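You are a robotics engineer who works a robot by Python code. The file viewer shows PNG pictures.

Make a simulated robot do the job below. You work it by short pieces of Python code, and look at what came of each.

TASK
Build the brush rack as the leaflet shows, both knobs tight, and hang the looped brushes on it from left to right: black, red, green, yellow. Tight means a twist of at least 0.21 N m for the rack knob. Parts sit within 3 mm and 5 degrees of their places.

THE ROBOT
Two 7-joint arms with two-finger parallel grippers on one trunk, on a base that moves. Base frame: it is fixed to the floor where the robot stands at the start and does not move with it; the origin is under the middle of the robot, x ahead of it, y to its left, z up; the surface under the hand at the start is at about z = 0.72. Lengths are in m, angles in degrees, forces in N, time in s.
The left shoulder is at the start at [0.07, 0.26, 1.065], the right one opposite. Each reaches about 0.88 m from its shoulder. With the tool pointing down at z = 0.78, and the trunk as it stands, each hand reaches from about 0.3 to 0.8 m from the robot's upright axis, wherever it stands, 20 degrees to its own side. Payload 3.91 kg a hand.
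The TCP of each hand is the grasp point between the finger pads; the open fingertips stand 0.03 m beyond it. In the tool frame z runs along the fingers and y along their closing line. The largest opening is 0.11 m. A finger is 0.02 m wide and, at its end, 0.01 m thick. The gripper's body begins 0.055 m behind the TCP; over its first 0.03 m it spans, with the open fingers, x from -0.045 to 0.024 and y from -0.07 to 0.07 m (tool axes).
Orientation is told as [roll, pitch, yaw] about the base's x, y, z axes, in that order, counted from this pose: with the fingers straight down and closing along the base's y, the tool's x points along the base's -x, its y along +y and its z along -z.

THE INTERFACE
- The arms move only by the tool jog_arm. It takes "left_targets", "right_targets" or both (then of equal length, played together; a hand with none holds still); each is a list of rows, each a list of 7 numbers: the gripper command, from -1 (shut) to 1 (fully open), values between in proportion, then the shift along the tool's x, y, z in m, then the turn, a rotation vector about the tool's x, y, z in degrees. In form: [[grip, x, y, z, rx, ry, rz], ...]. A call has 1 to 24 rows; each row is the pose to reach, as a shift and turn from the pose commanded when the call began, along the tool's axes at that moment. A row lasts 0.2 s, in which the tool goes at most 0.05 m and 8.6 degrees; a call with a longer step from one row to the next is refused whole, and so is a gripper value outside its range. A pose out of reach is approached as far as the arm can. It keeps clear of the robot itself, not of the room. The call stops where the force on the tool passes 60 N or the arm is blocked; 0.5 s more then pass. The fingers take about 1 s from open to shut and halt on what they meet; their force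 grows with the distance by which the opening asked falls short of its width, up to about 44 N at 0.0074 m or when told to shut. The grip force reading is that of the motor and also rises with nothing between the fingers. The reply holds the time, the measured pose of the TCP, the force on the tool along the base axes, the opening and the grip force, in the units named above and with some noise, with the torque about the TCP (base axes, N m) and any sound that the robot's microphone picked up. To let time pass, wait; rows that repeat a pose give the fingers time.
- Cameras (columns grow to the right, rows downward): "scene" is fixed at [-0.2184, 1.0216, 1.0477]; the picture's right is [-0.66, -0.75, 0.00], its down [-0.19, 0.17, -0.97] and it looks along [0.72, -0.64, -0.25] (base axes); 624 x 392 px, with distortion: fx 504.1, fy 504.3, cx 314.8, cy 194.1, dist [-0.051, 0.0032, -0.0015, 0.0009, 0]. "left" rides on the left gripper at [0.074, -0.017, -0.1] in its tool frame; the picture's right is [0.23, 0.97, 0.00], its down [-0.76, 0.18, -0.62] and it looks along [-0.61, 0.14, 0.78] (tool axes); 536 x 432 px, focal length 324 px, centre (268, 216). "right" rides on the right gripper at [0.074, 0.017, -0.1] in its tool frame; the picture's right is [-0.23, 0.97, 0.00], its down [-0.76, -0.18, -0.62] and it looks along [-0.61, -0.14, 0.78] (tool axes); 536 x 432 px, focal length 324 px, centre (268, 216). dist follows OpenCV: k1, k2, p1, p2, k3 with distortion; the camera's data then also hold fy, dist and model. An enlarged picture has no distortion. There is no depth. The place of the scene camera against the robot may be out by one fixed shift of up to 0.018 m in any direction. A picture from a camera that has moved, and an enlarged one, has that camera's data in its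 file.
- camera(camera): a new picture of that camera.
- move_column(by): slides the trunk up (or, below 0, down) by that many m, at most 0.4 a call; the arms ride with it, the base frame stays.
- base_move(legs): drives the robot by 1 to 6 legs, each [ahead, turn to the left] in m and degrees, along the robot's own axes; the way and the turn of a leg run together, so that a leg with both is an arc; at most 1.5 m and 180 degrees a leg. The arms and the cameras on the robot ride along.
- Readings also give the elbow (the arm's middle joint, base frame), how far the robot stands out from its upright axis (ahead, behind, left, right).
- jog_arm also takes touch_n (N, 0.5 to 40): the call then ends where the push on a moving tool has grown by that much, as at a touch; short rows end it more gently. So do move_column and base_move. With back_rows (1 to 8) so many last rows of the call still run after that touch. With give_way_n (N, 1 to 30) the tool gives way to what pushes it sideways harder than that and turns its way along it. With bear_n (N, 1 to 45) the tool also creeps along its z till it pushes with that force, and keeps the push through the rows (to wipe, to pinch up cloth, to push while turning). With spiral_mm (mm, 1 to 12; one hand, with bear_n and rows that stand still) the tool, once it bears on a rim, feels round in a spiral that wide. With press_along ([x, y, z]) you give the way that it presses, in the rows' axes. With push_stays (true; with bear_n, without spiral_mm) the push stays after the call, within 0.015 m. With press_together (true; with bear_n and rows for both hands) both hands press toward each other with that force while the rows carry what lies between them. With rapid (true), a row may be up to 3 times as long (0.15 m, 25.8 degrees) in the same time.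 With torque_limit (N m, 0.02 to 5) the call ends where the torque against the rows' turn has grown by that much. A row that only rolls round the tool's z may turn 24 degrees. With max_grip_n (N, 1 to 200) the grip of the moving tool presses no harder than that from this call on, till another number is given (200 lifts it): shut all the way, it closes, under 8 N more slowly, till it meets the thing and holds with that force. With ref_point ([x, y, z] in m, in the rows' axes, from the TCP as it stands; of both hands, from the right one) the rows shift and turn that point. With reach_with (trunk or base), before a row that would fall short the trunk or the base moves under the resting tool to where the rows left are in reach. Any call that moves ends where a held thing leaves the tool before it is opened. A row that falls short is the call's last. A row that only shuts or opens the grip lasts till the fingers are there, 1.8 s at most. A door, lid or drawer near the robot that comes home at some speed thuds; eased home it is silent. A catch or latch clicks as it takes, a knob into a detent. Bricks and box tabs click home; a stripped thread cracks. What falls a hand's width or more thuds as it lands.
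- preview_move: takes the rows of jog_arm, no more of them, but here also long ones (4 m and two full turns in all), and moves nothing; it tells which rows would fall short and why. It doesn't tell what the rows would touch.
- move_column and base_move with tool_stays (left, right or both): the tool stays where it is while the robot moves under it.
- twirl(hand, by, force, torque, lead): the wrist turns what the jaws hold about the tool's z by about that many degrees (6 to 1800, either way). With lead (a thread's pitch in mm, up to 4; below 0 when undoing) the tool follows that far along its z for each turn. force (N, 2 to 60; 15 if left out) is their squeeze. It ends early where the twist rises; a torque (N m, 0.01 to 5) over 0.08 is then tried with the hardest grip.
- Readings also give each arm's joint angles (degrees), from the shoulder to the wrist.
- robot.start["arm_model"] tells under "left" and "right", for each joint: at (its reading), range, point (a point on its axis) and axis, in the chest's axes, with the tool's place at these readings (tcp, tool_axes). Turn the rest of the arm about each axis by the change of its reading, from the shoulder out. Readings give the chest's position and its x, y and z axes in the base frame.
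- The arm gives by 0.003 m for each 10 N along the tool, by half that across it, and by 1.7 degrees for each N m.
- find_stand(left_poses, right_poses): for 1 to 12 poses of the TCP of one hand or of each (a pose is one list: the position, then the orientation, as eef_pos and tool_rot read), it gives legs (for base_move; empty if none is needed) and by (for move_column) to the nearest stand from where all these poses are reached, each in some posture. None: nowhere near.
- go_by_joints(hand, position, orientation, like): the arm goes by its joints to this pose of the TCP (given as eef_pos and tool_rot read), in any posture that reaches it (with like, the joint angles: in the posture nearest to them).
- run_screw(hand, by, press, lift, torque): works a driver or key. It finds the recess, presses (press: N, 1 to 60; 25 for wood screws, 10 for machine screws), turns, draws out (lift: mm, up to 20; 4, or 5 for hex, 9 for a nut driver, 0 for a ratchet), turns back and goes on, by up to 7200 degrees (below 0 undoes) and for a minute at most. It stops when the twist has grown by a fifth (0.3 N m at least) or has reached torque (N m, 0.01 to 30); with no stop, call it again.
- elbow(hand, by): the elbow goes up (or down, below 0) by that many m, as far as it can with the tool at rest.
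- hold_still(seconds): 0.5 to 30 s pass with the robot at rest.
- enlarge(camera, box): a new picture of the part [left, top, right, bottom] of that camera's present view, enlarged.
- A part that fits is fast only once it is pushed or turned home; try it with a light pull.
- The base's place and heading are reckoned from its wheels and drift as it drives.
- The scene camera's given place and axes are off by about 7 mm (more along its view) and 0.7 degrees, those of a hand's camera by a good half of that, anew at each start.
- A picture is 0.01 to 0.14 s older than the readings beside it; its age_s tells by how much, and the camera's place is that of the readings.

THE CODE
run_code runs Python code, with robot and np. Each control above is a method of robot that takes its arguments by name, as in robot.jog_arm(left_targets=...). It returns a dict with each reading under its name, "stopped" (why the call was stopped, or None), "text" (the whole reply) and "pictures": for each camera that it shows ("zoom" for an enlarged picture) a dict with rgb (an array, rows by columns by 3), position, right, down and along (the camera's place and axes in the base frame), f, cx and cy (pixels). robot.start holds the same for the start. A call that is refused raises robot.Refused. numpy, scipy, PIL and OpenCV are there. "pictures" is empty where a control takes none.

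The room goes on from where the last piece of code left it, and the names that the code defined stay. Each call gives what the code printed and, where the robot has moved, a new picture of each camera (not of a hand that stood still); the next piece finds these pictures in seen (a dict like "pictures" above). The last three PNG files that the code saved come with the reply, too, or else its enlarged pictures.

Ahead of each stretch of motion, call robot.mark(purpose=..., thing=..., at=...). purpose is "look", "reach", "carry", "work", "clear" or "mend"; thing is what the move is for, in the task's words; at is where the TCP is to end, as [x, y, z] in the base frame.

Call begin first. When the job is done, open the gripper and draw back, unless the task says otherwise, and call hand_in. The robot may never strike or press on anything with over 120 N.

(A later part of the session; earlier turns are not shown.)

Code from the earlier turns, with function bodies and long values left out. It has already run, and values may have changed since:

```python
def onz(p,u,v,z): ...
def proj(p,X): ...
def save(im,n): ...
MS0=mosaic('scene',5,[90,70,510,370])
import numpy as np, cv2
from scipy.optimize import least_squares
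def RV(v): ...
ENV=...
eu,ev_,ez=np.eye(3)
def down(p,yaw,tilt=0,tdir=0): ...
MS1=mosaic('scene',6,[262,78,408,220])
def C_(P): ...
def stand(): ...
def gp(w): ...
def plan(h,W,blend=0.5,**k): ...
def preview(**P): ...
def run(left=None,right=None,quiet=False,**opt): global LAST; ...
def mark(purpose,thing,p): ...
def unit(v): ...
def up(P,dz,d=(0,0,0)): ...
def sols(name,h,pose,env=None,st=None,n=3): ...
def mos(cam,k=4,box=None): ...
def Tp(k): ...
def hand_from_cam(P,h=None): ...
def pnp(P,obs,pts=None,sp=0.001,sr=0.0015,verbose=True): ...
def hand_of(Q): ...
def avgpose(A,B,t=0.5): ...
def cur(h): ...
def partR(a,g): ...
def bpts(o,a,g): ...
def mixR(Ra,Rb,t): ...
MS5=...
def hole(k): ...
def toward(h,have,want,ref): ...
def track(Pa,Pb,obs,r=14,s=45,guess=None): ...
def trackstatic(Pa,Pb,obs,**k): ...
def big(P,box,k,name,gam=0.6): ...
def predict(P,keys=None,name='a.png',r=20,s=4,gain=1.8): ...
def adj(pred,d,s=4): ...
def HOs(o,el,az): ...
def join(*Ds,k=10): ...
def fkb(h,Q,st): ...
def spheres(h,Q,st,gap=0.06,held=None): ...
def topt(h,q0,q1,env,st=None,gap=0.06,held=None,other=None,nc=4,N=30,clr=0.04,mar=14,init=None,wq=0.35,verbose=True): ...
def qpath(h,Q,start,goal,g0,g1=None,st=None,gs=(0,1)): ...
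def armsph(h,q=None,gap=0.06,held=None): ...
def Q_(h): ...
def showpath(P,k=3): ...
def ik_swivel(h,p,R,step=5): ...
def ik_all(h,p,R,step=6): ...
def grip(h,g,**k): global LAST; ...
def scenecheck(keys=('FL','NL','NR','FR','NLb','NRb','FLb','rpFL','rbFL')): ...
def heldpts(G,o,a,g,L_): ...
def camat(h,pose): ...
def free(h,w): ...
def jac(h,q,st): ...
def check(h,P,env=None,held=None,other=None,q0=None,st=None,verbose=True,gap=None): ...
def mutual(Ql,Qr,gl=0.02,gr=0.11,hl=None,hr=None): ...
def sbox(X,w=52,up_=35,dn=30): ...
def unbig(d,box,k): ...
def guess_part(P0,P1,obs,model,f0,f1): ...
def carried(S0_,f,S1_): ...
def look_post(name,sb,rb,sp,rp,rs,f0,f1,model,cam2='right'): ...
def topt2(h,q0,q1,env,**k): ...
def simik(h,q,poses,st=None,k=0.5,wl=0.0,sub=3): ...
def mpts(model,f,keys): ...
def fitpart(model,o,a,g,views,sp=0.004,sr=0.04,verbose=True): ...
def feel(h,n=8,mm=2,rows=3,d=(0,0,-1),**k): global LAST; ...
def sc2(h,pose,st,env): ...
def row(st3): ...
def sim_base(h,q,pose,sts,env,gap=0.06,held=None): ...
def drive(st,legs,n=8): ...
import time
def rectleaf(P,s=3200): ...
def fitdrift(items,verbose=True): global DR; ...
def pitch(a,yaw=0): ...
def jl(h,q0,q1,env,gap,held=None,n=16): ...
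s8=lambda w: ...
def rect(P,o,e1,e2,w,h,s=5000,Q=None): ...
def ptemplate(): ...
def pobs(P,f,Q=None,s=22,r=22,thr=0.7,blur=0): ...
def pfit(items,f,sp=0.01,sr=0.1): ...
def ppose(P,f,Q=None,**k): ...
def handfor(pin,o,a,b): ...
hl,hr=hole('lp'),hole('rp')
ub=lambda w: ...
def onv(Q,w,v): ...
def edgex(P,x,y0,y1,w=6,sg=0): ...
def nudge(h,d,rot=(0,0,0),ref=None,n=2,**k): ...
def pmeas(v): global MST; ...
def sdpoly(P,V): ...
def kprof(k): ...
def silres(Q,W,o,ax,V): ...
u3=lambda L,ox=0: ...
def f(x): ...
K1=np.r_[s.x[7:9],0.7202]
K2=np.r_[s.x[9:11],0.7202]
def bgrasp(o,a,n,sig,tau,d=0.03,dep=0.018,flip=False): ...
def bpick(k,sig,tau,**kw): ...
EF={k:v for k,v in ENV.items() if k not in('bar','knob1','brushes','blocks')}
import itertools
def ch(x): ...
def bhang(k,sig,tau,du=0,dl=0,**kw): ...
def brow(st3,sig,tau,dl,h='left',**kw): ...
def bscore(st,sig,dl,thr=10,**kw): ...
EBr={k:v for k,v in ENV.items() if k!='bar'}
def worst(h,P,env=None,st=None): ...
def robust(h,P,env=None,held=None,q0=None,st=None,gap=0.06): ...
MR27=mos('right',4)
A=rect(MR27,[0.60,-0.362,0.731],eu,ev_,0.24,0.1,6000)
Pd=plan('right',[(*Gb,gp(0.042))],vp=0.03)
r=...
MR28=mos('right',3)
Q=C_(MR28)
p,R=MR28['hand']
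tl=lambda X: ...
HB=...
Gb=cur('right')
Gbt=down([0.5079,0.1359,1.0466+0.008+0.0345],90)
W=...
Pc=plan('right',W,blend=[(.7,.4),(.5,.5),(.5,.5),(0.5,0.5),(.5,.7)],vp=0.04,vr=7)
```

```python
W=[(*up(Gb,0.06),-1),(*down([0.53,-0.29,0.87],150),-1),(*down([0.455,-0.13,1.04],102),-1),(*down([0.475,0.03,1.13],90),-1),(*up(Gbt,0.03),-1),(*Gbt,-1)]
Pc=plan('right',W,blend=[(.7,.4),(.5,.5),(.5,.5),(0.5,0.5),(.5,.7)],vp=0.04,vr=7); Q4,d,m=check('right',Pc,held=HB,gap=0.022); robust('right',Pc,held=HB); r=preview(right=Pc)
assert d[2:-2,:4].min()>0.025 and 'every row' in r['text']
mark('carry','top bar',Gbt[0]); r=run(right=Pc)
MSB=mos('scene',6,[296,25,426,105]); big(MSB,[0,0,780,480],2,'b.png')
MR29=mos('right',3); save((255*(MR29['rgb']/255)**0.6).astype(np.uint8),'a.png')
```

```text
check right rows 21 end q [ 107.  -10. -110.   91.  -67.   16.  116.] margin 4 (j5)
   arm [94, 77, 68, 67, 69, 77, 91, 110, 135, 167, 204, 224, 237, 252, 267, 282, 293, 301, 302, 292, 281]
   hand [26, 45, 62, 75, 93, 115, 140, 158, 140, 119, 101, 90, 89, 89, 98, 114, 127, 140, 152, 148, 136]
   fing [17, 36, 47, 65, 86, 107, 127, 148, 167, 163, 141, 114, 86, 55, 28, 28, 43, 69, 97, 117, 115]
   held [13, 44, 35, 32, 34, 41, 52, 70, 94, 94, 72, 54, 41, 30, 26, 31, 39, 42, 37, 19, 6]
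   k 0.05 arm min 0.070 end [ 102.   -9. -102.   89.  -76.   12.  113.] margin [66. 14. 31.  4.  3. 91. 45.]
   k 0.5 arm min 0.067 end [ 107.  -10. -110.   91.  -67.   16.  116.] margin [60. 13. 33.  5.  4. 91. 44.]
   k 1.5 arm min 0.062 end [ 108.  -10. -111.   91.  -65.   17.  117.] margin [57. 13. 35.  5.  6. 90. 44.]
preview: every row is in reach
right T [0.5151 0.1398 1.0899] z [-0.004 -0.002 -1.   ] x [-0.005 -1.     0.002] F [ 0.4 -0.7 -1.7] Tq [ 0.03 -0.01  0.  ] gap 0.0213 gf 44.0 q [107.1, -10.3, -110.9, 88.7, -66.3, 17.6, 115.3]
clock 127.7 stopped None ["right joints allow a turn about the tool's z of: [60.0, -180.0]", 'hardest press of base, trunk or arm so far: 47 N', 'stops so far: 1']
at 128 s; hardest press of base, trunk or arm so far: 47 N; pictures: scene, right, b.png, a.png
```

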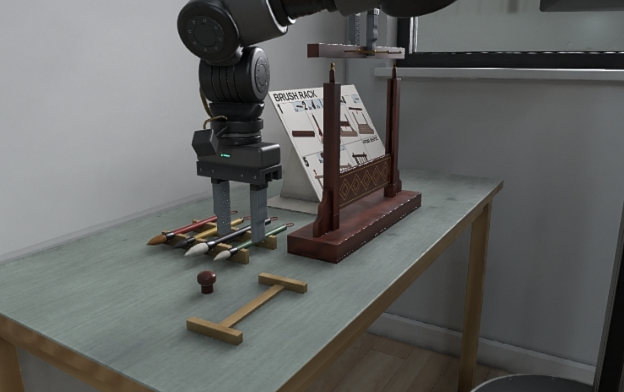

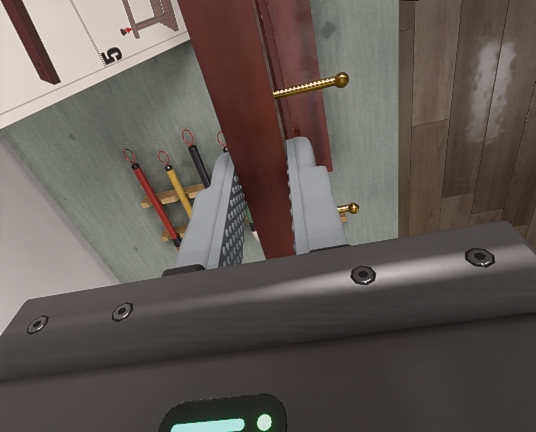

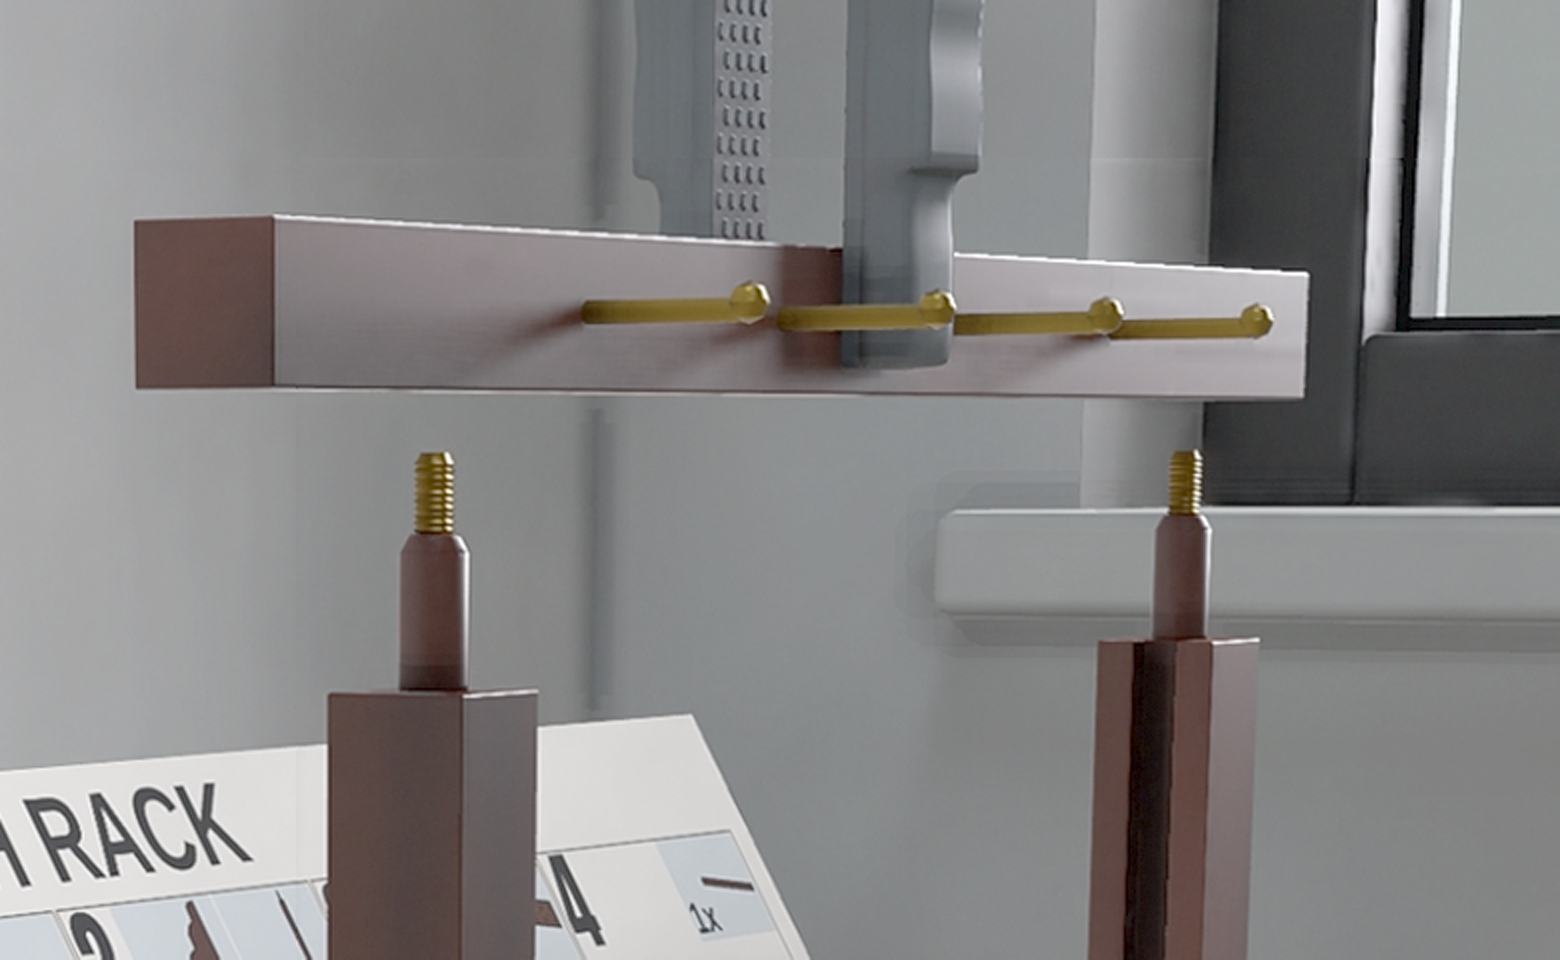

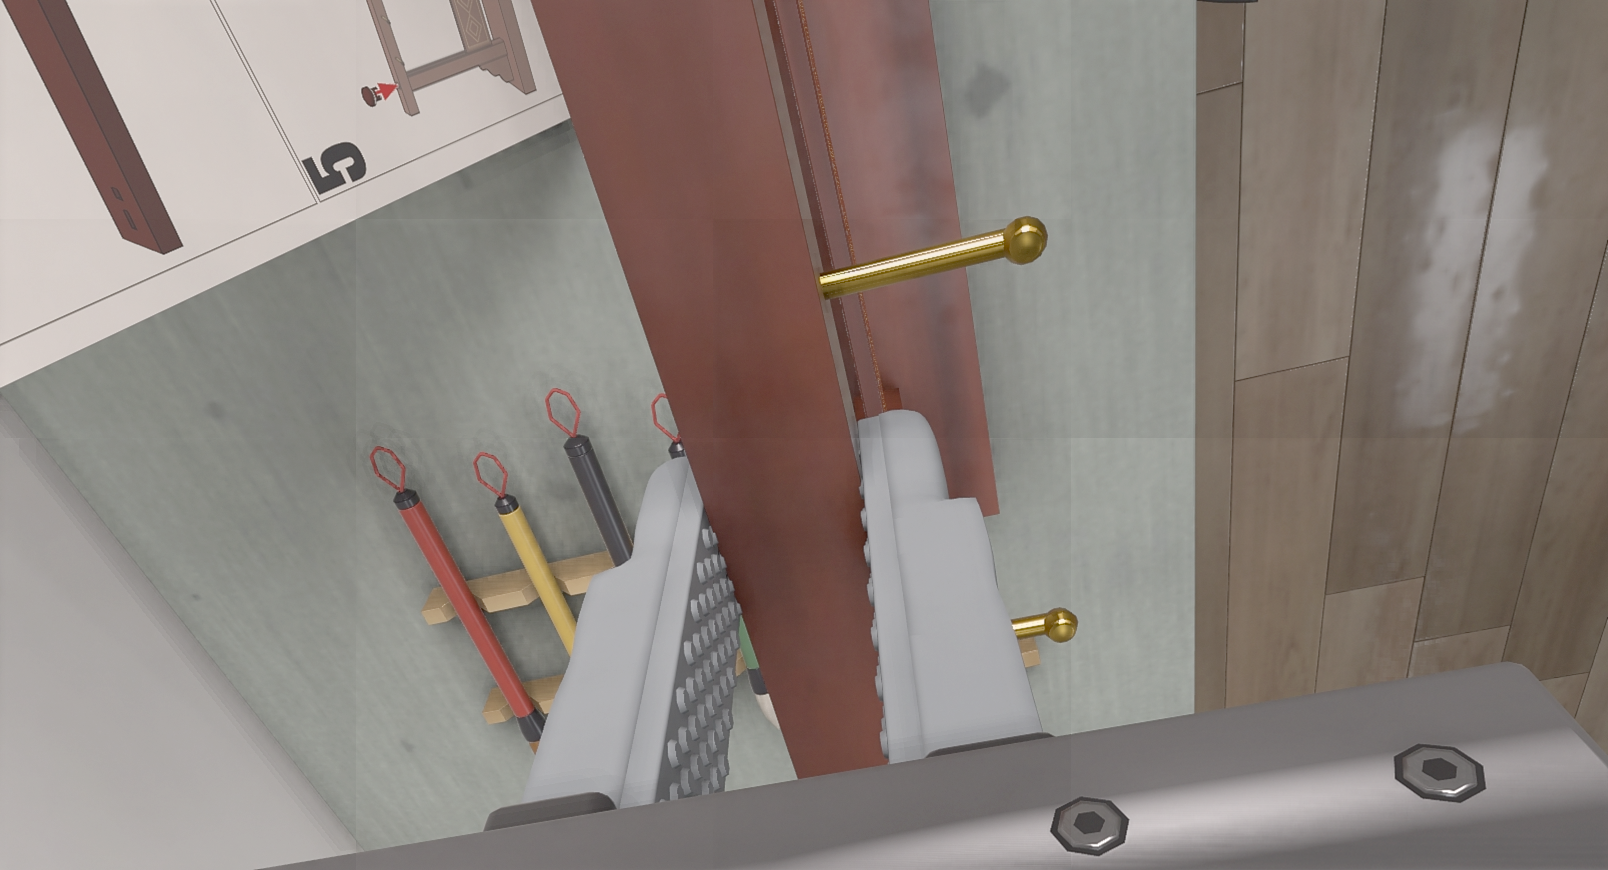

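```python
BM={'LbT':(.18,.011,.011),'LbB':(.18,.011,-.011),'LfT':(.18,-.011,.011),'LfB':(.18,-.011,-.011),'RfT':(-.18,-.011,.011),'RfB':(-.18,-.011,-.011),'p1':(.093,-.0371,.0015),'p2':(.031,-.0371,.0015),'p3':(-.031,-.0371,.0015),'p4':(-.093,-.0371,.0015)}
def barfit(P,obs,sp=0.001):
    Q=C_(P); p,R=cur('right'); o=p+R@[0,0,0.0235]; a=-R[:,0]; b=-R[:,1]
    def fr(x): Rr=RV(x[3:]); return o+x[:3],Rr@a,Rr@b
    def pts(x,ks): oo,aa,bb=fr(x); return np.array([oo+aa*BM[k][0]+bb*BM[k][1]+np.cross(bb,aa)*BM[k][2] for k in ks])
    f=lambda x: np.r_[(proj(Q,pts(x,list(obs)))-np.array(list(obs.values()))).ravel()/0.6,x[:3]/sp,x[3:]/0.01]
    s=least_squares(f,np.zeros(6),x_scale=0.001); oo,aa,bb=fr(s.x); print('kin',o.round(4),'fit',oo.round(4),'a',aa.round(4),'b',bb.round(4),'res',np.abs(s.fun[:-6]*.6).max().round(1),'holes',(oo+aa*.135).round(4),(oo-aa*.135).round(4)); return oo,aa,bb
ob={k:ub(v) for k,v in dict(LbT=(135,220),LbB=(136,388),LfT=(274,215),LfB=(274,386),RfT=(1309,272),RfB=(1305,397),p1=(750,301),p2=(937,308),p3=(1105,316),p4=(1256,321)).items()}
fb=barfit(MSB,ob); barfit(MSB,ob,0.02)
Q=C_(MSB); print('studs',onv(Q,ub((434,453)),hl[1]).round(4),onv(Q,ub((1186,450)),hr[1]).round(4))
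Q=C_(MR29); print('NL',onz(Q,999,514,0.7536).round(4),Tp('NL').round(4),onz(Q,931,2,0.7536).round(4))
```

```text
kin [0.515  0.1398 1.0664] fit [0.5155 0.1381 1.0656] a [ 0.0075  1.     -0.0024] b [ 0.9999 -0.0074  0.0077] res 1.4 holes [0.5165 0.2731 1.0653] [0.5145 0.0031 1.0659]
kin [0.515  0.1398 1.0664] fit [0.5182 0.1324 1.0657] a [ 0.0112  0.9999 -0.0023] b [ 0.9999 -0.0111  0.0075] res 1.0 holes [0.5197 0.2674 1.0654] [ 0.5167 -0.0025  1.066 ]
studs [0.508  0.271  1.0458] [0.5079 0.0008 1.046 ]
NL [0.4579 0.3412 0.7536] [0.4583 0.3409 0.7536] [0.4571 0.1121 0.7536]
at 128 s; hardest press of base, trunk or arm so far: 47 N; pictures: none, as the robot has not moved
```

```python
def bartrack(P0,ob0,shift):
    P=mos('scene',6,[296,25,426,105]); Q=C_(P); g={}
    for k,w in ob0.items():
        X=fb[0]+fb[1]*BM[k][0]+fb[2]*BM[k][1]+ez*BM[k][2]; g[k]=np.array(w)+proj(Q,X+shift)-proj(Q,X)
    t=track(P0,P,{k:ob0[k] for k in ob0},r=7,s=12,guess=g); return P,t
p0=cur('right')[0]
nudge('right',[-0.0066,-0.0033,-0.004],(0.0015,0.004,0.0066),ref=fb[0],n=3,touch_n=4)
MSB2,t=bartrack(MSB,ob,cur('right')[0]-p0); print(list(t)); fb2=barfit(MSB2,t); big(MSB2,[0,0,780,480],2,'b.png')
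```

```text
right T [0.5075 0.1337 1.085 ] z [-0.008  0.005 -1.   ] x [ 0.005 -1.    -0.005] F [-0.8  0.2 -1.4] Tq [ 0.   -0.02  0.  ] gap 0.0213 gf 43.8 q [106.5, -9.2, -110.4, 91.5, -66.0, 16.0, 116.4]
clock 128.8 stopped None ["right joints allow a turn about the tool's z of: [60.0, -190.0]", 'hardest press of base, trunk or arm so far: 47 N', 'stops so far: 1']
['LbT', 'LbB', 'LfT', 'LfB', 'RfT', 'RfB', 'p1', 'p2', 'p3', 'p4']
kin [0.5073 0.1338 1.0615] fit [0.5081 0.1324 1.0615] a [-0.0027  1.      0.0061] b [1.     0.0026 0.0026] res 1.7 holes [0.5077 0.2674 1.0623] [ 0.5084 -0.0025  1.0606]
at 129 s; hardest press of base, trunk or arm so far: 47 N; pictures: scene, right, b.png
```

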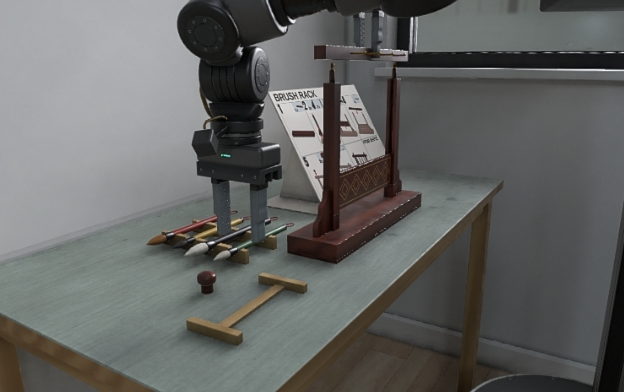

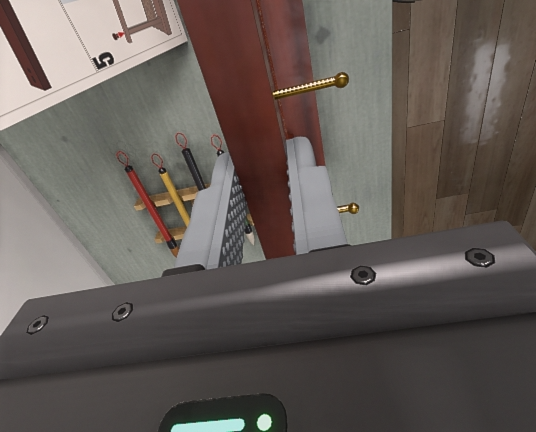

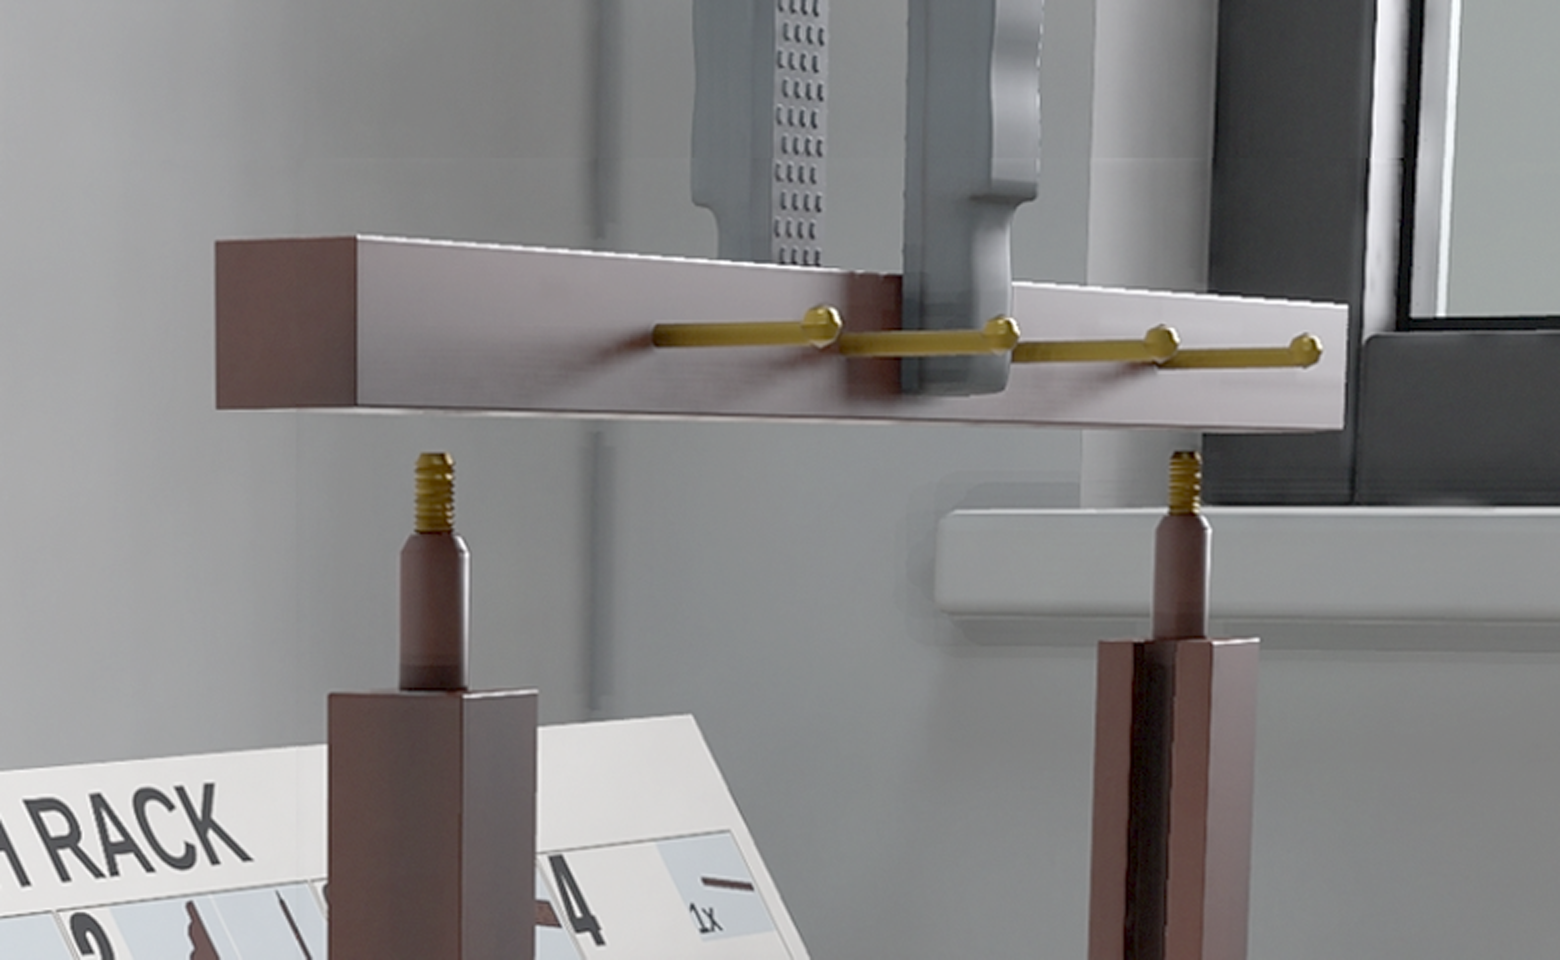

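```python
p,R=cur('right'); R1=RV(np.array([-0.003,0,-0.002]))@R
P1=[(p+[0.0002,0.0014,-z],R1,-1) for z in(0.001,0.003,0.006,0.010,0.015,0.020,0.025,0.030,0.034,0.037,0.039,0.041,0.043)]
mark('carry','top bar',[0.5079,0.1359,1.048]); r=run(right=P1,touch_n=5)
MSB3=mos('scene',6,[296,25,426,105]); big(MSB3,[0,0,780,480],2,'b.png')
```

```text
right T [0.507  0.1351 1.048 ] z [-0.005 -0.003 -1.   ] x [ 0.003 -1.     0.003] F [-0.7 -0.5  0.7] Tq [0.   0.   0.01] gap 0.0213 gf 43.9 q [102.4, -10.4, -112.6, 89.9, -65.1, 12.5, 115.8]
clock 131.9 stopped stopped in row 13 (right hand): the force on the tool changed by as much as was asked; the commanded pose now lies on the row's line, as far along as the tool got ["right joints allow a turn about the tool's z of: [60.0, -180.0]", 'hardest press of base, trunk or arm so far: 47 N', 'stops so far: 1', "stopped in row 13 (right hand): the force on the tool changed by as much as was asked; the commanded pose now lies on the row's line, as far along as the tool got"]
at 132 s; hardest press of base, trunk or arm so far: 47 N; pictures: scene, right, b.png
```

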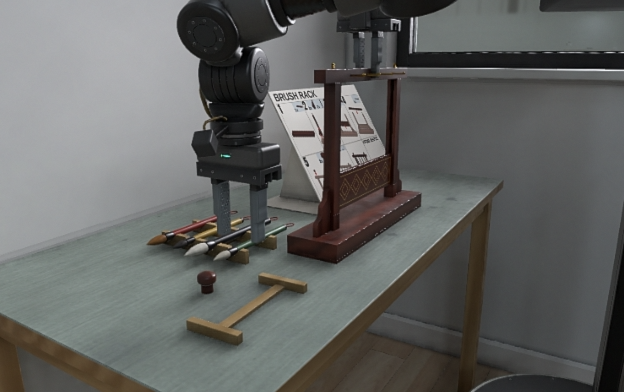

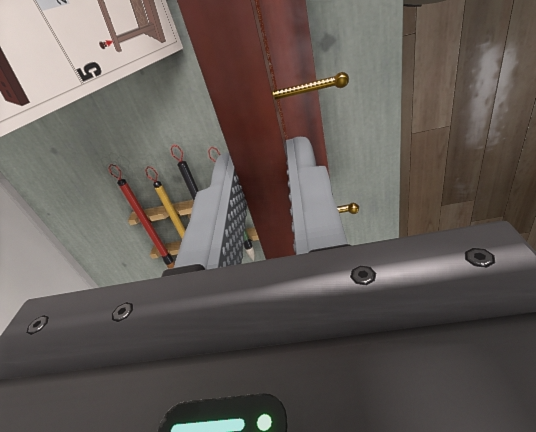

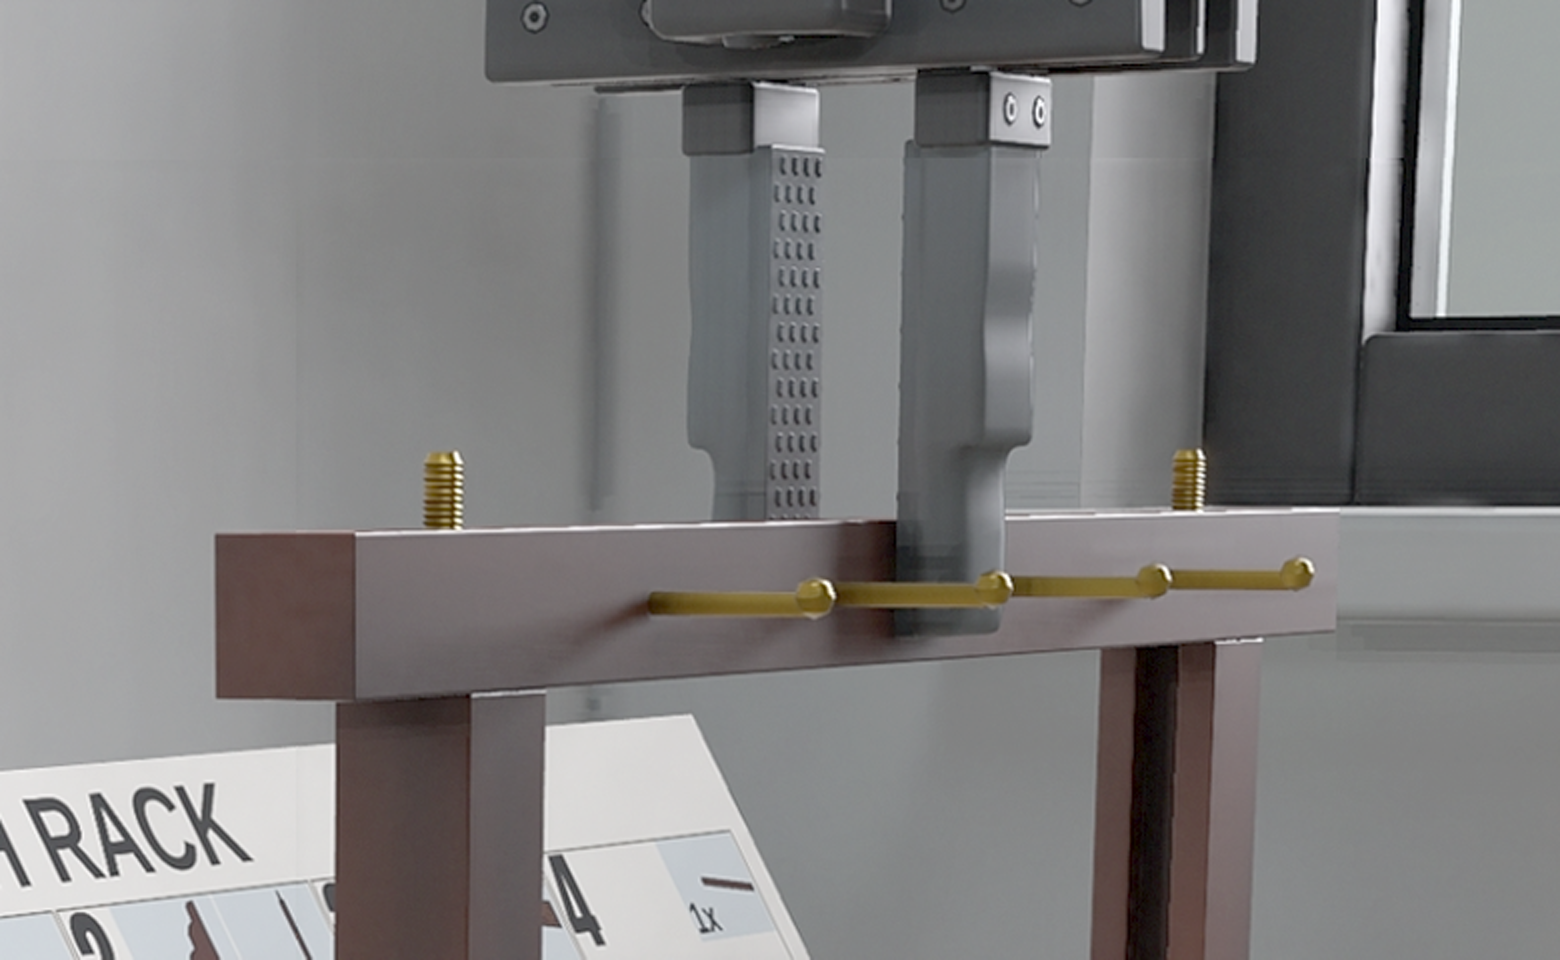

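```python
ENV['topbar']=EF['topbar']; ENV['pegs']=([0.483,0.136,1.025],[0.016,0.096,0.004],None); EF['pegs']=ENV['pegs']
EK={k:v for k,v in ENV.items() if k!='knob1'}
EKS={k:v for k,v in EF.items() if k not in('kn','kn2')}
def k2pick(st): return max(sc2('right',down(K2+[0,0,0.038],y),st,EF) for y in(0,90))
def k2put(st): return max(min(sc2('right',down([*hr[:2],z],y),st,EKS) for z in(1.072,1.11)) for y in(0,90))
def k1pick(st): return max(sc2('left',down(K1+[0,0,0.038],y),st,EK) for y in(-90,))
def k1put(st): return max(min(sc2('left',down([*hl[:2],z],y),st,EKS) for z in(1.072,1.11)) for y in(-90,180))
CC=(0.2,0.24,0.268,0.30,0.32)
print('cols',CC,'     k1pick k1put k2pick k2put brushes')
for st3 in((0.137,-0.026,15.5),(0.16,-0.02,15.5),(0.16,-0.06,0),(0.19,-0.08,0),(0.2,-0.1,-10),(0.23,-0.11,-10),(0.23,-0.11,10),(0.23,-0.11,25),(0.23,-0.11,40),(0.25,-0.1,0),(0.25,-0.1,25),(0.25,-0.06,20),(0.25,0.0,15.5),(0.22,-0.06,30),(0.22,-0.06,-15)):
    print('%5.2f %5.2f %4.0f |'%st3,'  '.join(''.join(ch(f((*st3,c))) for c in CC) for f in(k1pick,k1put,k2pick,k2put,lambda s:bscore(s,30,-28,0,d=0.035))))
```

```text
cols (0.2, 0.24, 0.268, 0.3, 0.32)      k1pick k1put k2pick k2put brushes
 0.14 -0.03   16 | 56642  33344  .....  22223  .....
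 0.16 -0.02   16 | 56765  22233  .....  11122  .....
 0.16 -0.06    0 | 77776  00000  .....  22211  0....
 0.19 -0.08    0 | 77876  .....  .....  11111  01...
 0.20 -0.10  -10 | 89987  .....  .....  .....  0122.
 0.23 -0.11  -10 | 99998  .....  .....  .....  01232
 0.23 -0.11   10 | 67765  ...00  .....  11111  0....
 0.23 -0.11   25 | 6652.  22222  2....  22222  .....
 0.23 -0.11   40 | 2....  55444  44442  ....0  .....
 0.25 -0.10    0 | 78998  .....  .....  00...  11231
 0.25 -0.10   25 | 66653  11112  531..  11111  .....
 0.25 -0.06   20 | 66777  00000  420..  00001  1....
 0.25  0.00   16 | 66778  .....  431..  .....  .....
 0.22 -0.06   30 | 5653.  33333  4530.  ....0  .....
 0.22 -0.06  -15 | 49999  .....  .....  .....  01211
at 132 s; hardest press of base, trunk or arm so far: 47 N; pictures: none, as the robot has not moved
```

```python
res=[];t=time.time()
for u0,v0,ps,c in itertools.product((0.19,0.21,0.23,0.25),(-0.16,-0.13,-0.10,-0.07),(20,24,28,32,36),(0.12,0.16,0.2,0.23)):
    st=(u0,v0,ps,c); v=[]
    for f in(k2pick,k2put,k1put,k1pick):
        v.append(round(f(st)))
        if v[-1]<8: break
    if len(v)==4: res.append((min(v),st,v))
for r_ in sorted(res,reverse=True)[:16]: print(r_)
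print(time.time()-t)
st=(0.23,-0.11,27,0.19)
for y in(0,90): sols('k2pick','right',down(K2+[0,0,0.038],y),EF,st); sols('k2put','right',down([*hr[:2],1.072],y),EKS,st)
sols('k1pick','left',down(K1+[0,0,0.038],-90),EK,st); sols('k1put','left',down([*hl[:2],1.072],-90),EKS,st)
```

```text
(18, (0.25, -0.16, 28, 0.12), [23, 19, 18, 24])
(17, (0.25, -0.16, 28, 0.16), [21, 17, 17, 26])
(17, (0.23, -0.16, 32, 0.12), [23, 17, 19, 23])
(16, (0.25, -0.16, 32, 0.12), [24, 16, 17, 25])
(16, (0.23, -0.16, 28, 0.12), [16, 20, 16, 24])
(16, (0.21, -0.16, 32, 0.12), [16, 18, 20, 24])
(15, (0.23, -0.16, 32, 0.16), [22, 15, 18, 26])
(15, (0.21, -0.13, 28, 0.12), [15, 15, 19, 24])
(14, (0.25, -0.16, 32, 0.2), [26, 14, 20, 22])
(14, (0.25, -0.16, 32, 0.16), [26, 14, 17, 26])
(14, (0.25, -0.16, 28, 0.2), [14, 15, 16, 26])
(14, (0.25, -0.16, 24, 0.12), [15, 16, 14, 24])
(14, (0.23, -0.13, 28, 0.12), [22, 14, 18, 26])
(14, (0.23, -0.13, 24, 0.12), [14, 17, 15, 24])
(14, (0.23, -0.16, 32, 0.2), [17, 15, 18, 14])
(14, (0.21, -0.16, 36, 0.12), [23, 14, 20, 18])
9.935003757476807
k2pick           hand -0.003 [73, 5, -115, 35, -60, 11, 153] 19 | [67, -15, 85, 23, 69, -7, -69] 8 | 
k2put            hand 0.080 [146, -14, -128, 135, -19, 12, -107] 9 | 
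k2pick           hand 0.025 [75, 5, -123, 38, -56, 15, 69] 23 | [67, -15, 85, 23, 69, -7, -159] 8 | [79, -15, 139, 46, 42, 24, 161] 8 | 
k2put            hand 0.080 [146, -14, -128, 135, -19, 12, 163] 9 | 
k1pick           hand 0.069 [74, 31, -117, 48, -54, 11, -2] 30 | [38, 16, 15, 47, -56, -87, -83] 28 | [76, 1, 123, 47, 56, 10, 97] 22 | 
k1put            hand 0.080 [120, 31, -115, 129, -68, 15, 68] 15 |
at 132 s; hardest press of base, trunk or arm so far: 47 N; pictures: none, as the robot has not moved
```

```python
st0=stand()
for a,t_ in itertools.product((0.17,0.19,0.21),(0,8,16)):
    st=drive(st0,[[a,t_]])[-1]; print(a,t_,np.round(st,3),[round(f(st)) for f in(k2pick,k1pick)])
for st3 in((0.079,-0.042,15.5),(0.11,-0.033,15.5),(0.05,-0.05,15.5),(0.079,-0.042,25),(0.079,-0.042,5),(0.11,-0.033,25)):
    print(st3,[round(f((*st3,0.268))) for f in(k1put,k2put)])
sols('k2put','right',down([*hr[:2],1.072],90),EKS)
M=mos('scene',3,[430,170,624,392]); big(M,[0,0,582,666],1.6,'a.png')
Q=C_(MR29); print('wall',[onz(Q,*w,0.72).round(3) for w in((10,400),(360,845),(190,630))],'edge',[onz(Q,*w,0.72).round(3) for w in((1196,10),(1195,700))])
```

```text
0.17 0 [ 0.245  0.004 15.494  0.27 ] [7, 38]
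0.17 8 [ 0.241  0.015 23.494  0.27 ] [24, 34]
0.17 16 [ 0.236  0.026 31.494  0.27 ] [21, 33]
0.19 0 [ 0.264  0.009 15.494  0.27 ] [17, 37]
0.19 8 [ 0.26   0.022 23.494  0.27 ] [22, 35]
0.19 16 [ 0.254  0.034 31.494  0.27 ] [18, 31]
0.21 0 [ 0.283  0.015 15.494  0.27 ] [22, 38]
0.21 8 [ 0.279  0.029 23.494  0.27 ] [19, 34]
0.21 16 [ 0.273  0.042 31.494  0.27 ] [15, 33]
(0.079, -0.042, 15.5) [23, 25]
(0.11, -0.033, 15.5) [19, 19]
(0.05, -0.05, 15.5) [18, 26]
(0.079, -0.042, 25) [24, 16]
(0.079, -0.042, 5) [19, 19]
(0.11, -0.033, 25) [25, 10]
k2put            hand 0.080 [112, 6, -119, 118, -57, 7, 123] 26 | 
wall [array([0.945, 0.173, 0.72 ]), array([0.946, 0.53 , 0.72 ]), array([0.946, 0.326, 0.72 ])] edge [array([0.349, 0.144, 0.72 ]), array([0.348, 0.53 , 0.72 ])]
at 132 s; hardest press of base, trunk or arm so far: 47 N; pictures: a.png
```

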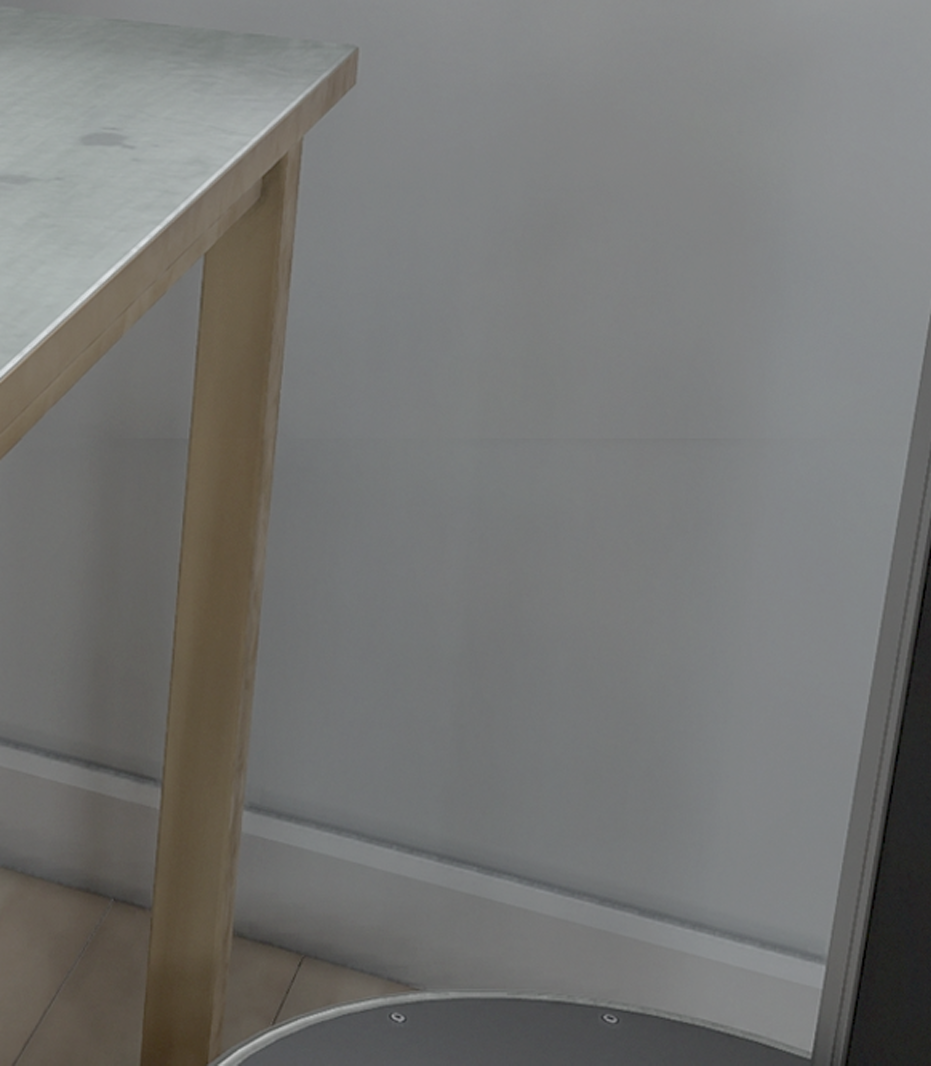

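```python
S=robot.camera(camera='scene')['pictures']['scene']
M1=mos('scene',4,[0,215,110,275]); M2=mos('scene',4,[320,0,430,70]); 
A=np.vstack([cv2.resize(M1['rgb'],None,fx=3,fy=3,interpolation=cv2.INTER_CUBIC),cv2.resize(M2['rgb'],None,fx=3,fy=3,interpolation=cv2.INTER_CUBIC)]); save(A,'a.png')
big(MR29,[0,330,480,870],2,'b.png',1.0)
Q=C_(M); print('floor/skirting',[onz(Q,x/1.6,y/1.6,0).round(3) for x,y in((10,870),(300,957),(410,990))])
```

```text
floor/skirting [array([ 0.577, -0.629,  0.   ]), array([ 0.358, -0.627,  0.   ]), array([ 0.281, -0.626,  0.   ])]
at 132 s; hardest press of base, trunk or arm so far: 47 N; pictures: a.png, b.png
```

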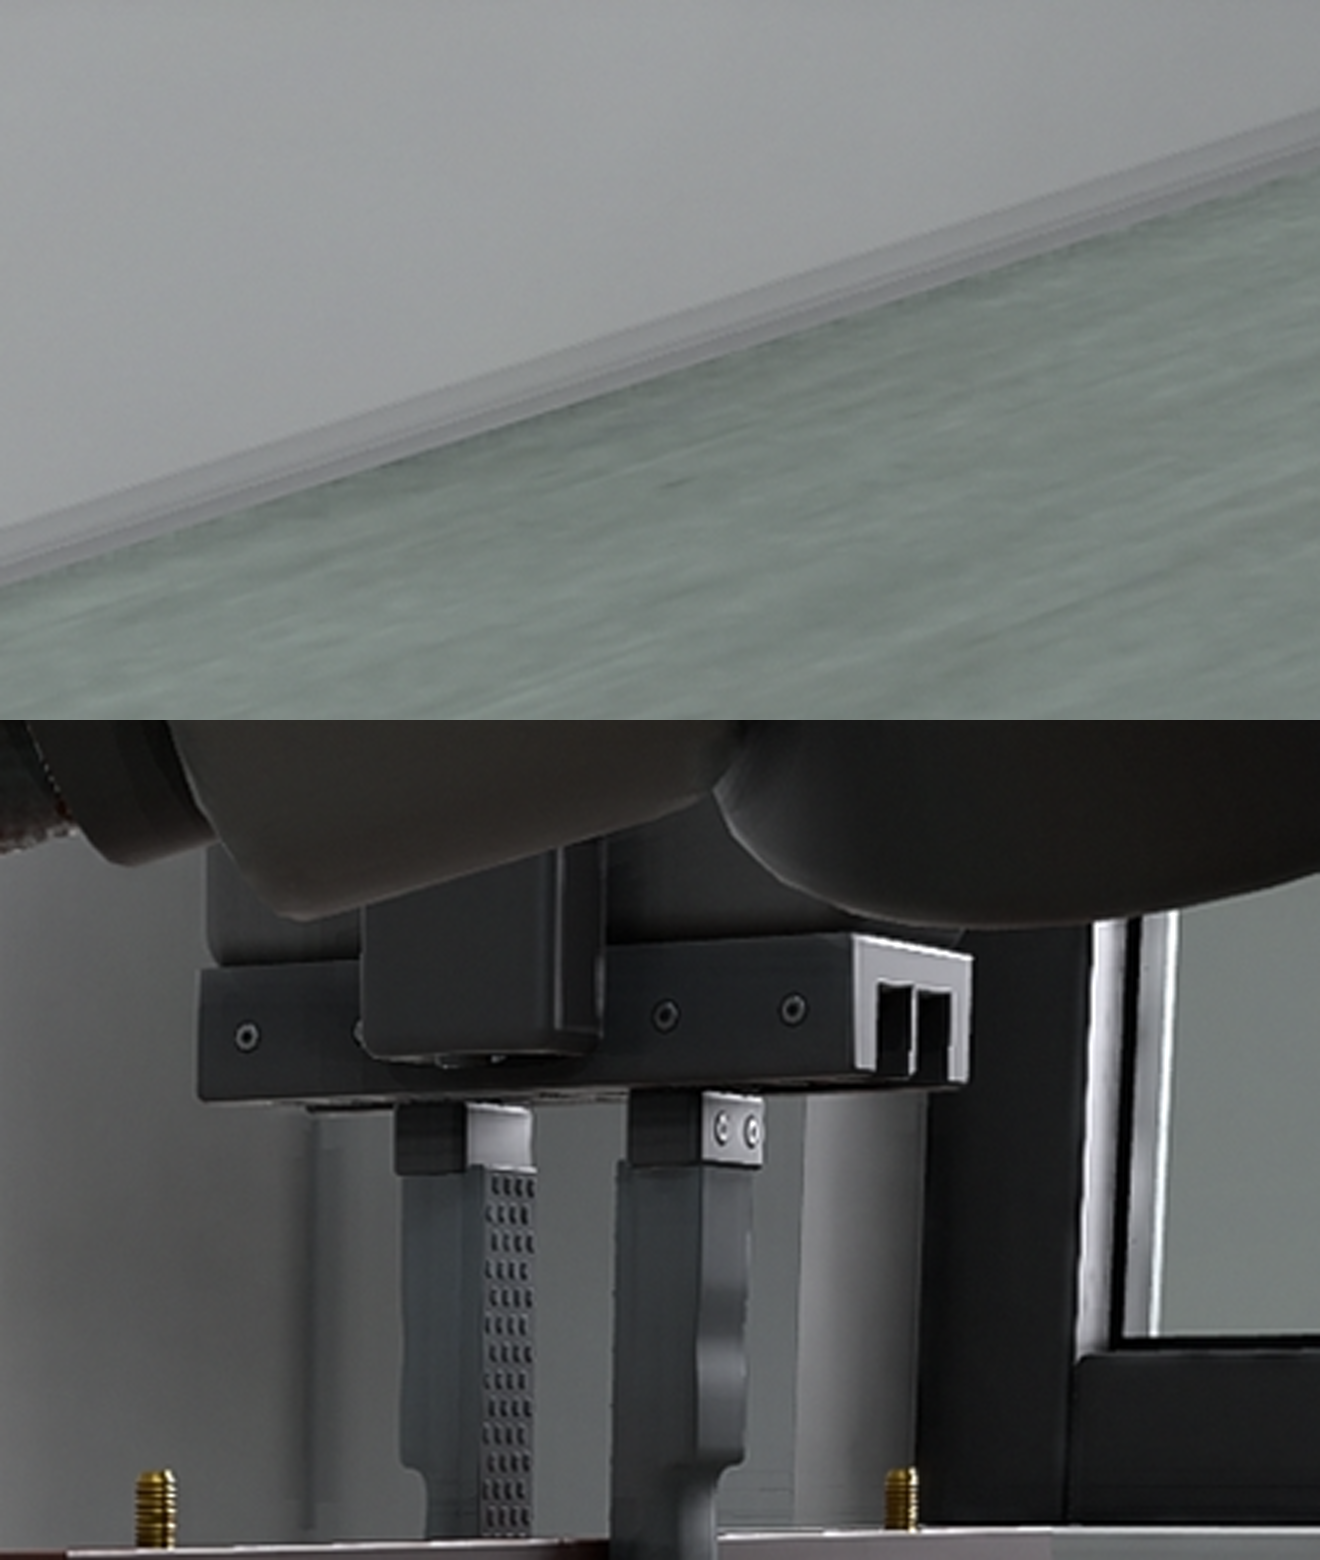

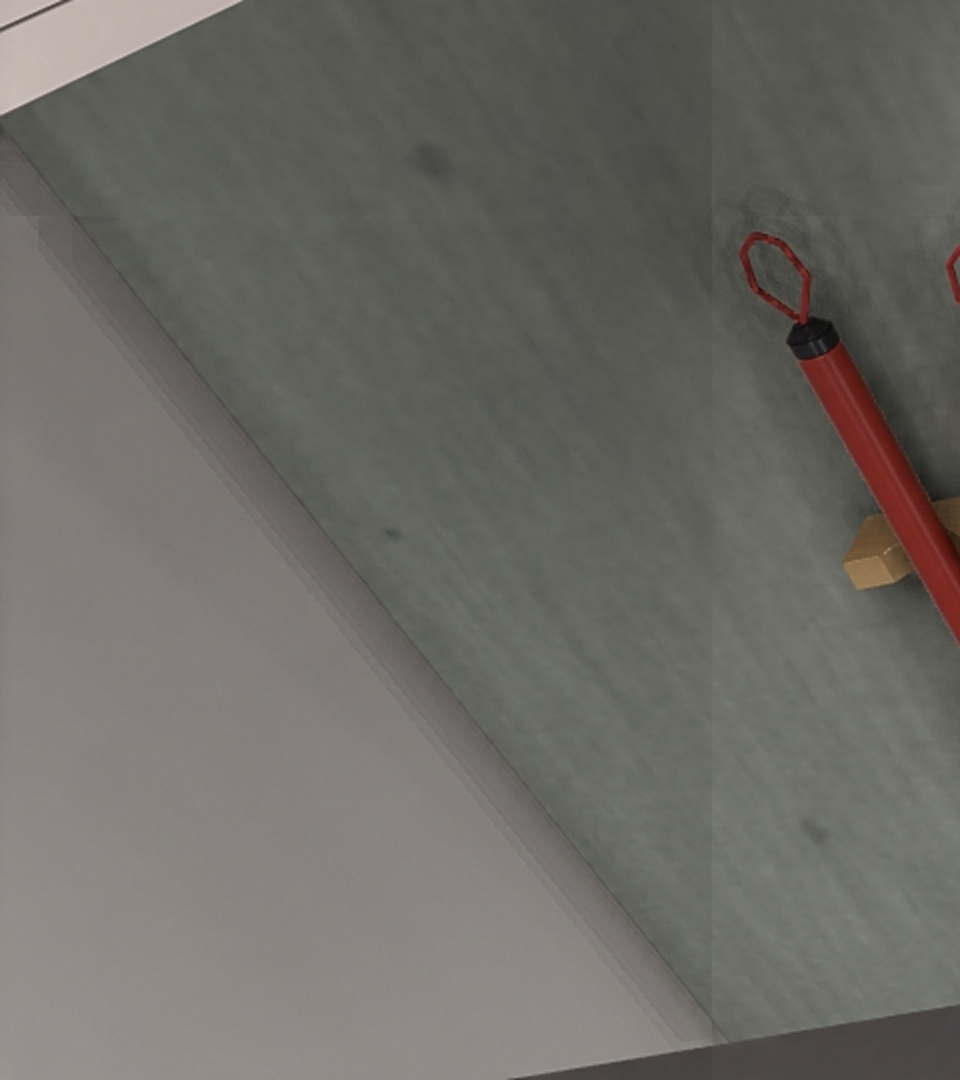

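```python
Q=C_(M2)
for v in(-0.63,-0.645,-0.66): print(v,[onv(Q,((x+.5)/3-.5,(y-720+.5)/3-.5),v).round(3) for x,y in((312,1200),(310,1450))])
Q=C_(M1); print([onz(Q,(x+.5)/3-.5,(y+.5)/3-.5,0.7202).round(3) for x,y in((5,586),(660,378),(1315,172))])
for v in(0,1,2):
    P=(MS0,MS1,MS5)[v]; print(P['rgb'].shape,P['cx'],P['cy'],P['f'])
Q=C_(MS0); w=proj(Q,np.array([0.98,-0.645,0.9])); print(w); big(MS0,[int(w[0])-200,0,int(w[0])+200,500],2,'a.png',1.0)
```

```text
-0.63 [array([ 0.959, -0.63 ,  1.124]), array([ 0.958, -0.63 ,  1.052])]
-0.645 [array([ 0.967, -0.645,  1.125]), array([ 0.966, -0.645,  1.052])]
-0.66 [array([ 0.975, -0.66 ,  1.126]), array([ 0.974, -0.66 ,  1.052])]
[array([0.942, 0.63 , 0.72 ]), array([0.942, 0.534, 0.72 ]), array([0.94 , 0.418, 0.72 ])]
(1500, 2100, 3) 1124.0 620.5 2520.5
(852, 876, 3) 316.80000000000007 696.5999999999999 3024.6000000000004
(390, 624, 3) 274.80000000000007 102.59999999999997 3024.6000000000004
[1259.8716  165.8047]
at 132 s; hardest press of base, trunk or arm so far: 47 N; pictures: a.png
```

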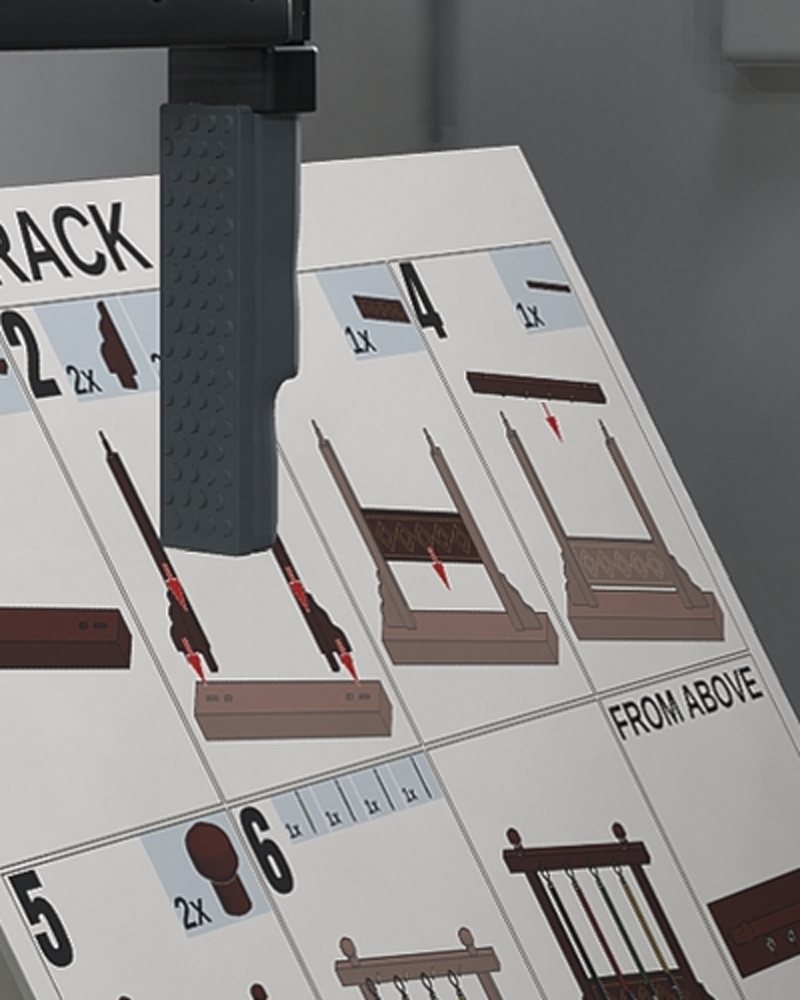

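```python
M=mos('scene',5,[245,125,325,220]); big(M,[0,0,400,475],2,'a.png',1.0)
Q=C_(MR27); print('prop right face',[onz(Q,*s8(w),0.7224).round(3) for w in((108,272),(0,112))])
Q=C_(M); w=[(2*x+.5,2*y+.5) for x,y in [proj(Q,np.array(X)) for X in([0.785,0.079,0.7224],[0.785,0.079,0.856])]]; print(w)
```

```text
prop right face [array([ 0.66 , -0.217,  0.722]), array([ 0.689, -0.217,  0.722])]
[(np.float64(255.05836458516404), np.float64(756.3296054516074)), (np.float64(241.40193721068704), np.float64(210.12434392842619))]
at 132 s; hardest press of base, trunk or arm so far: 47 N; pictures: a.png
```

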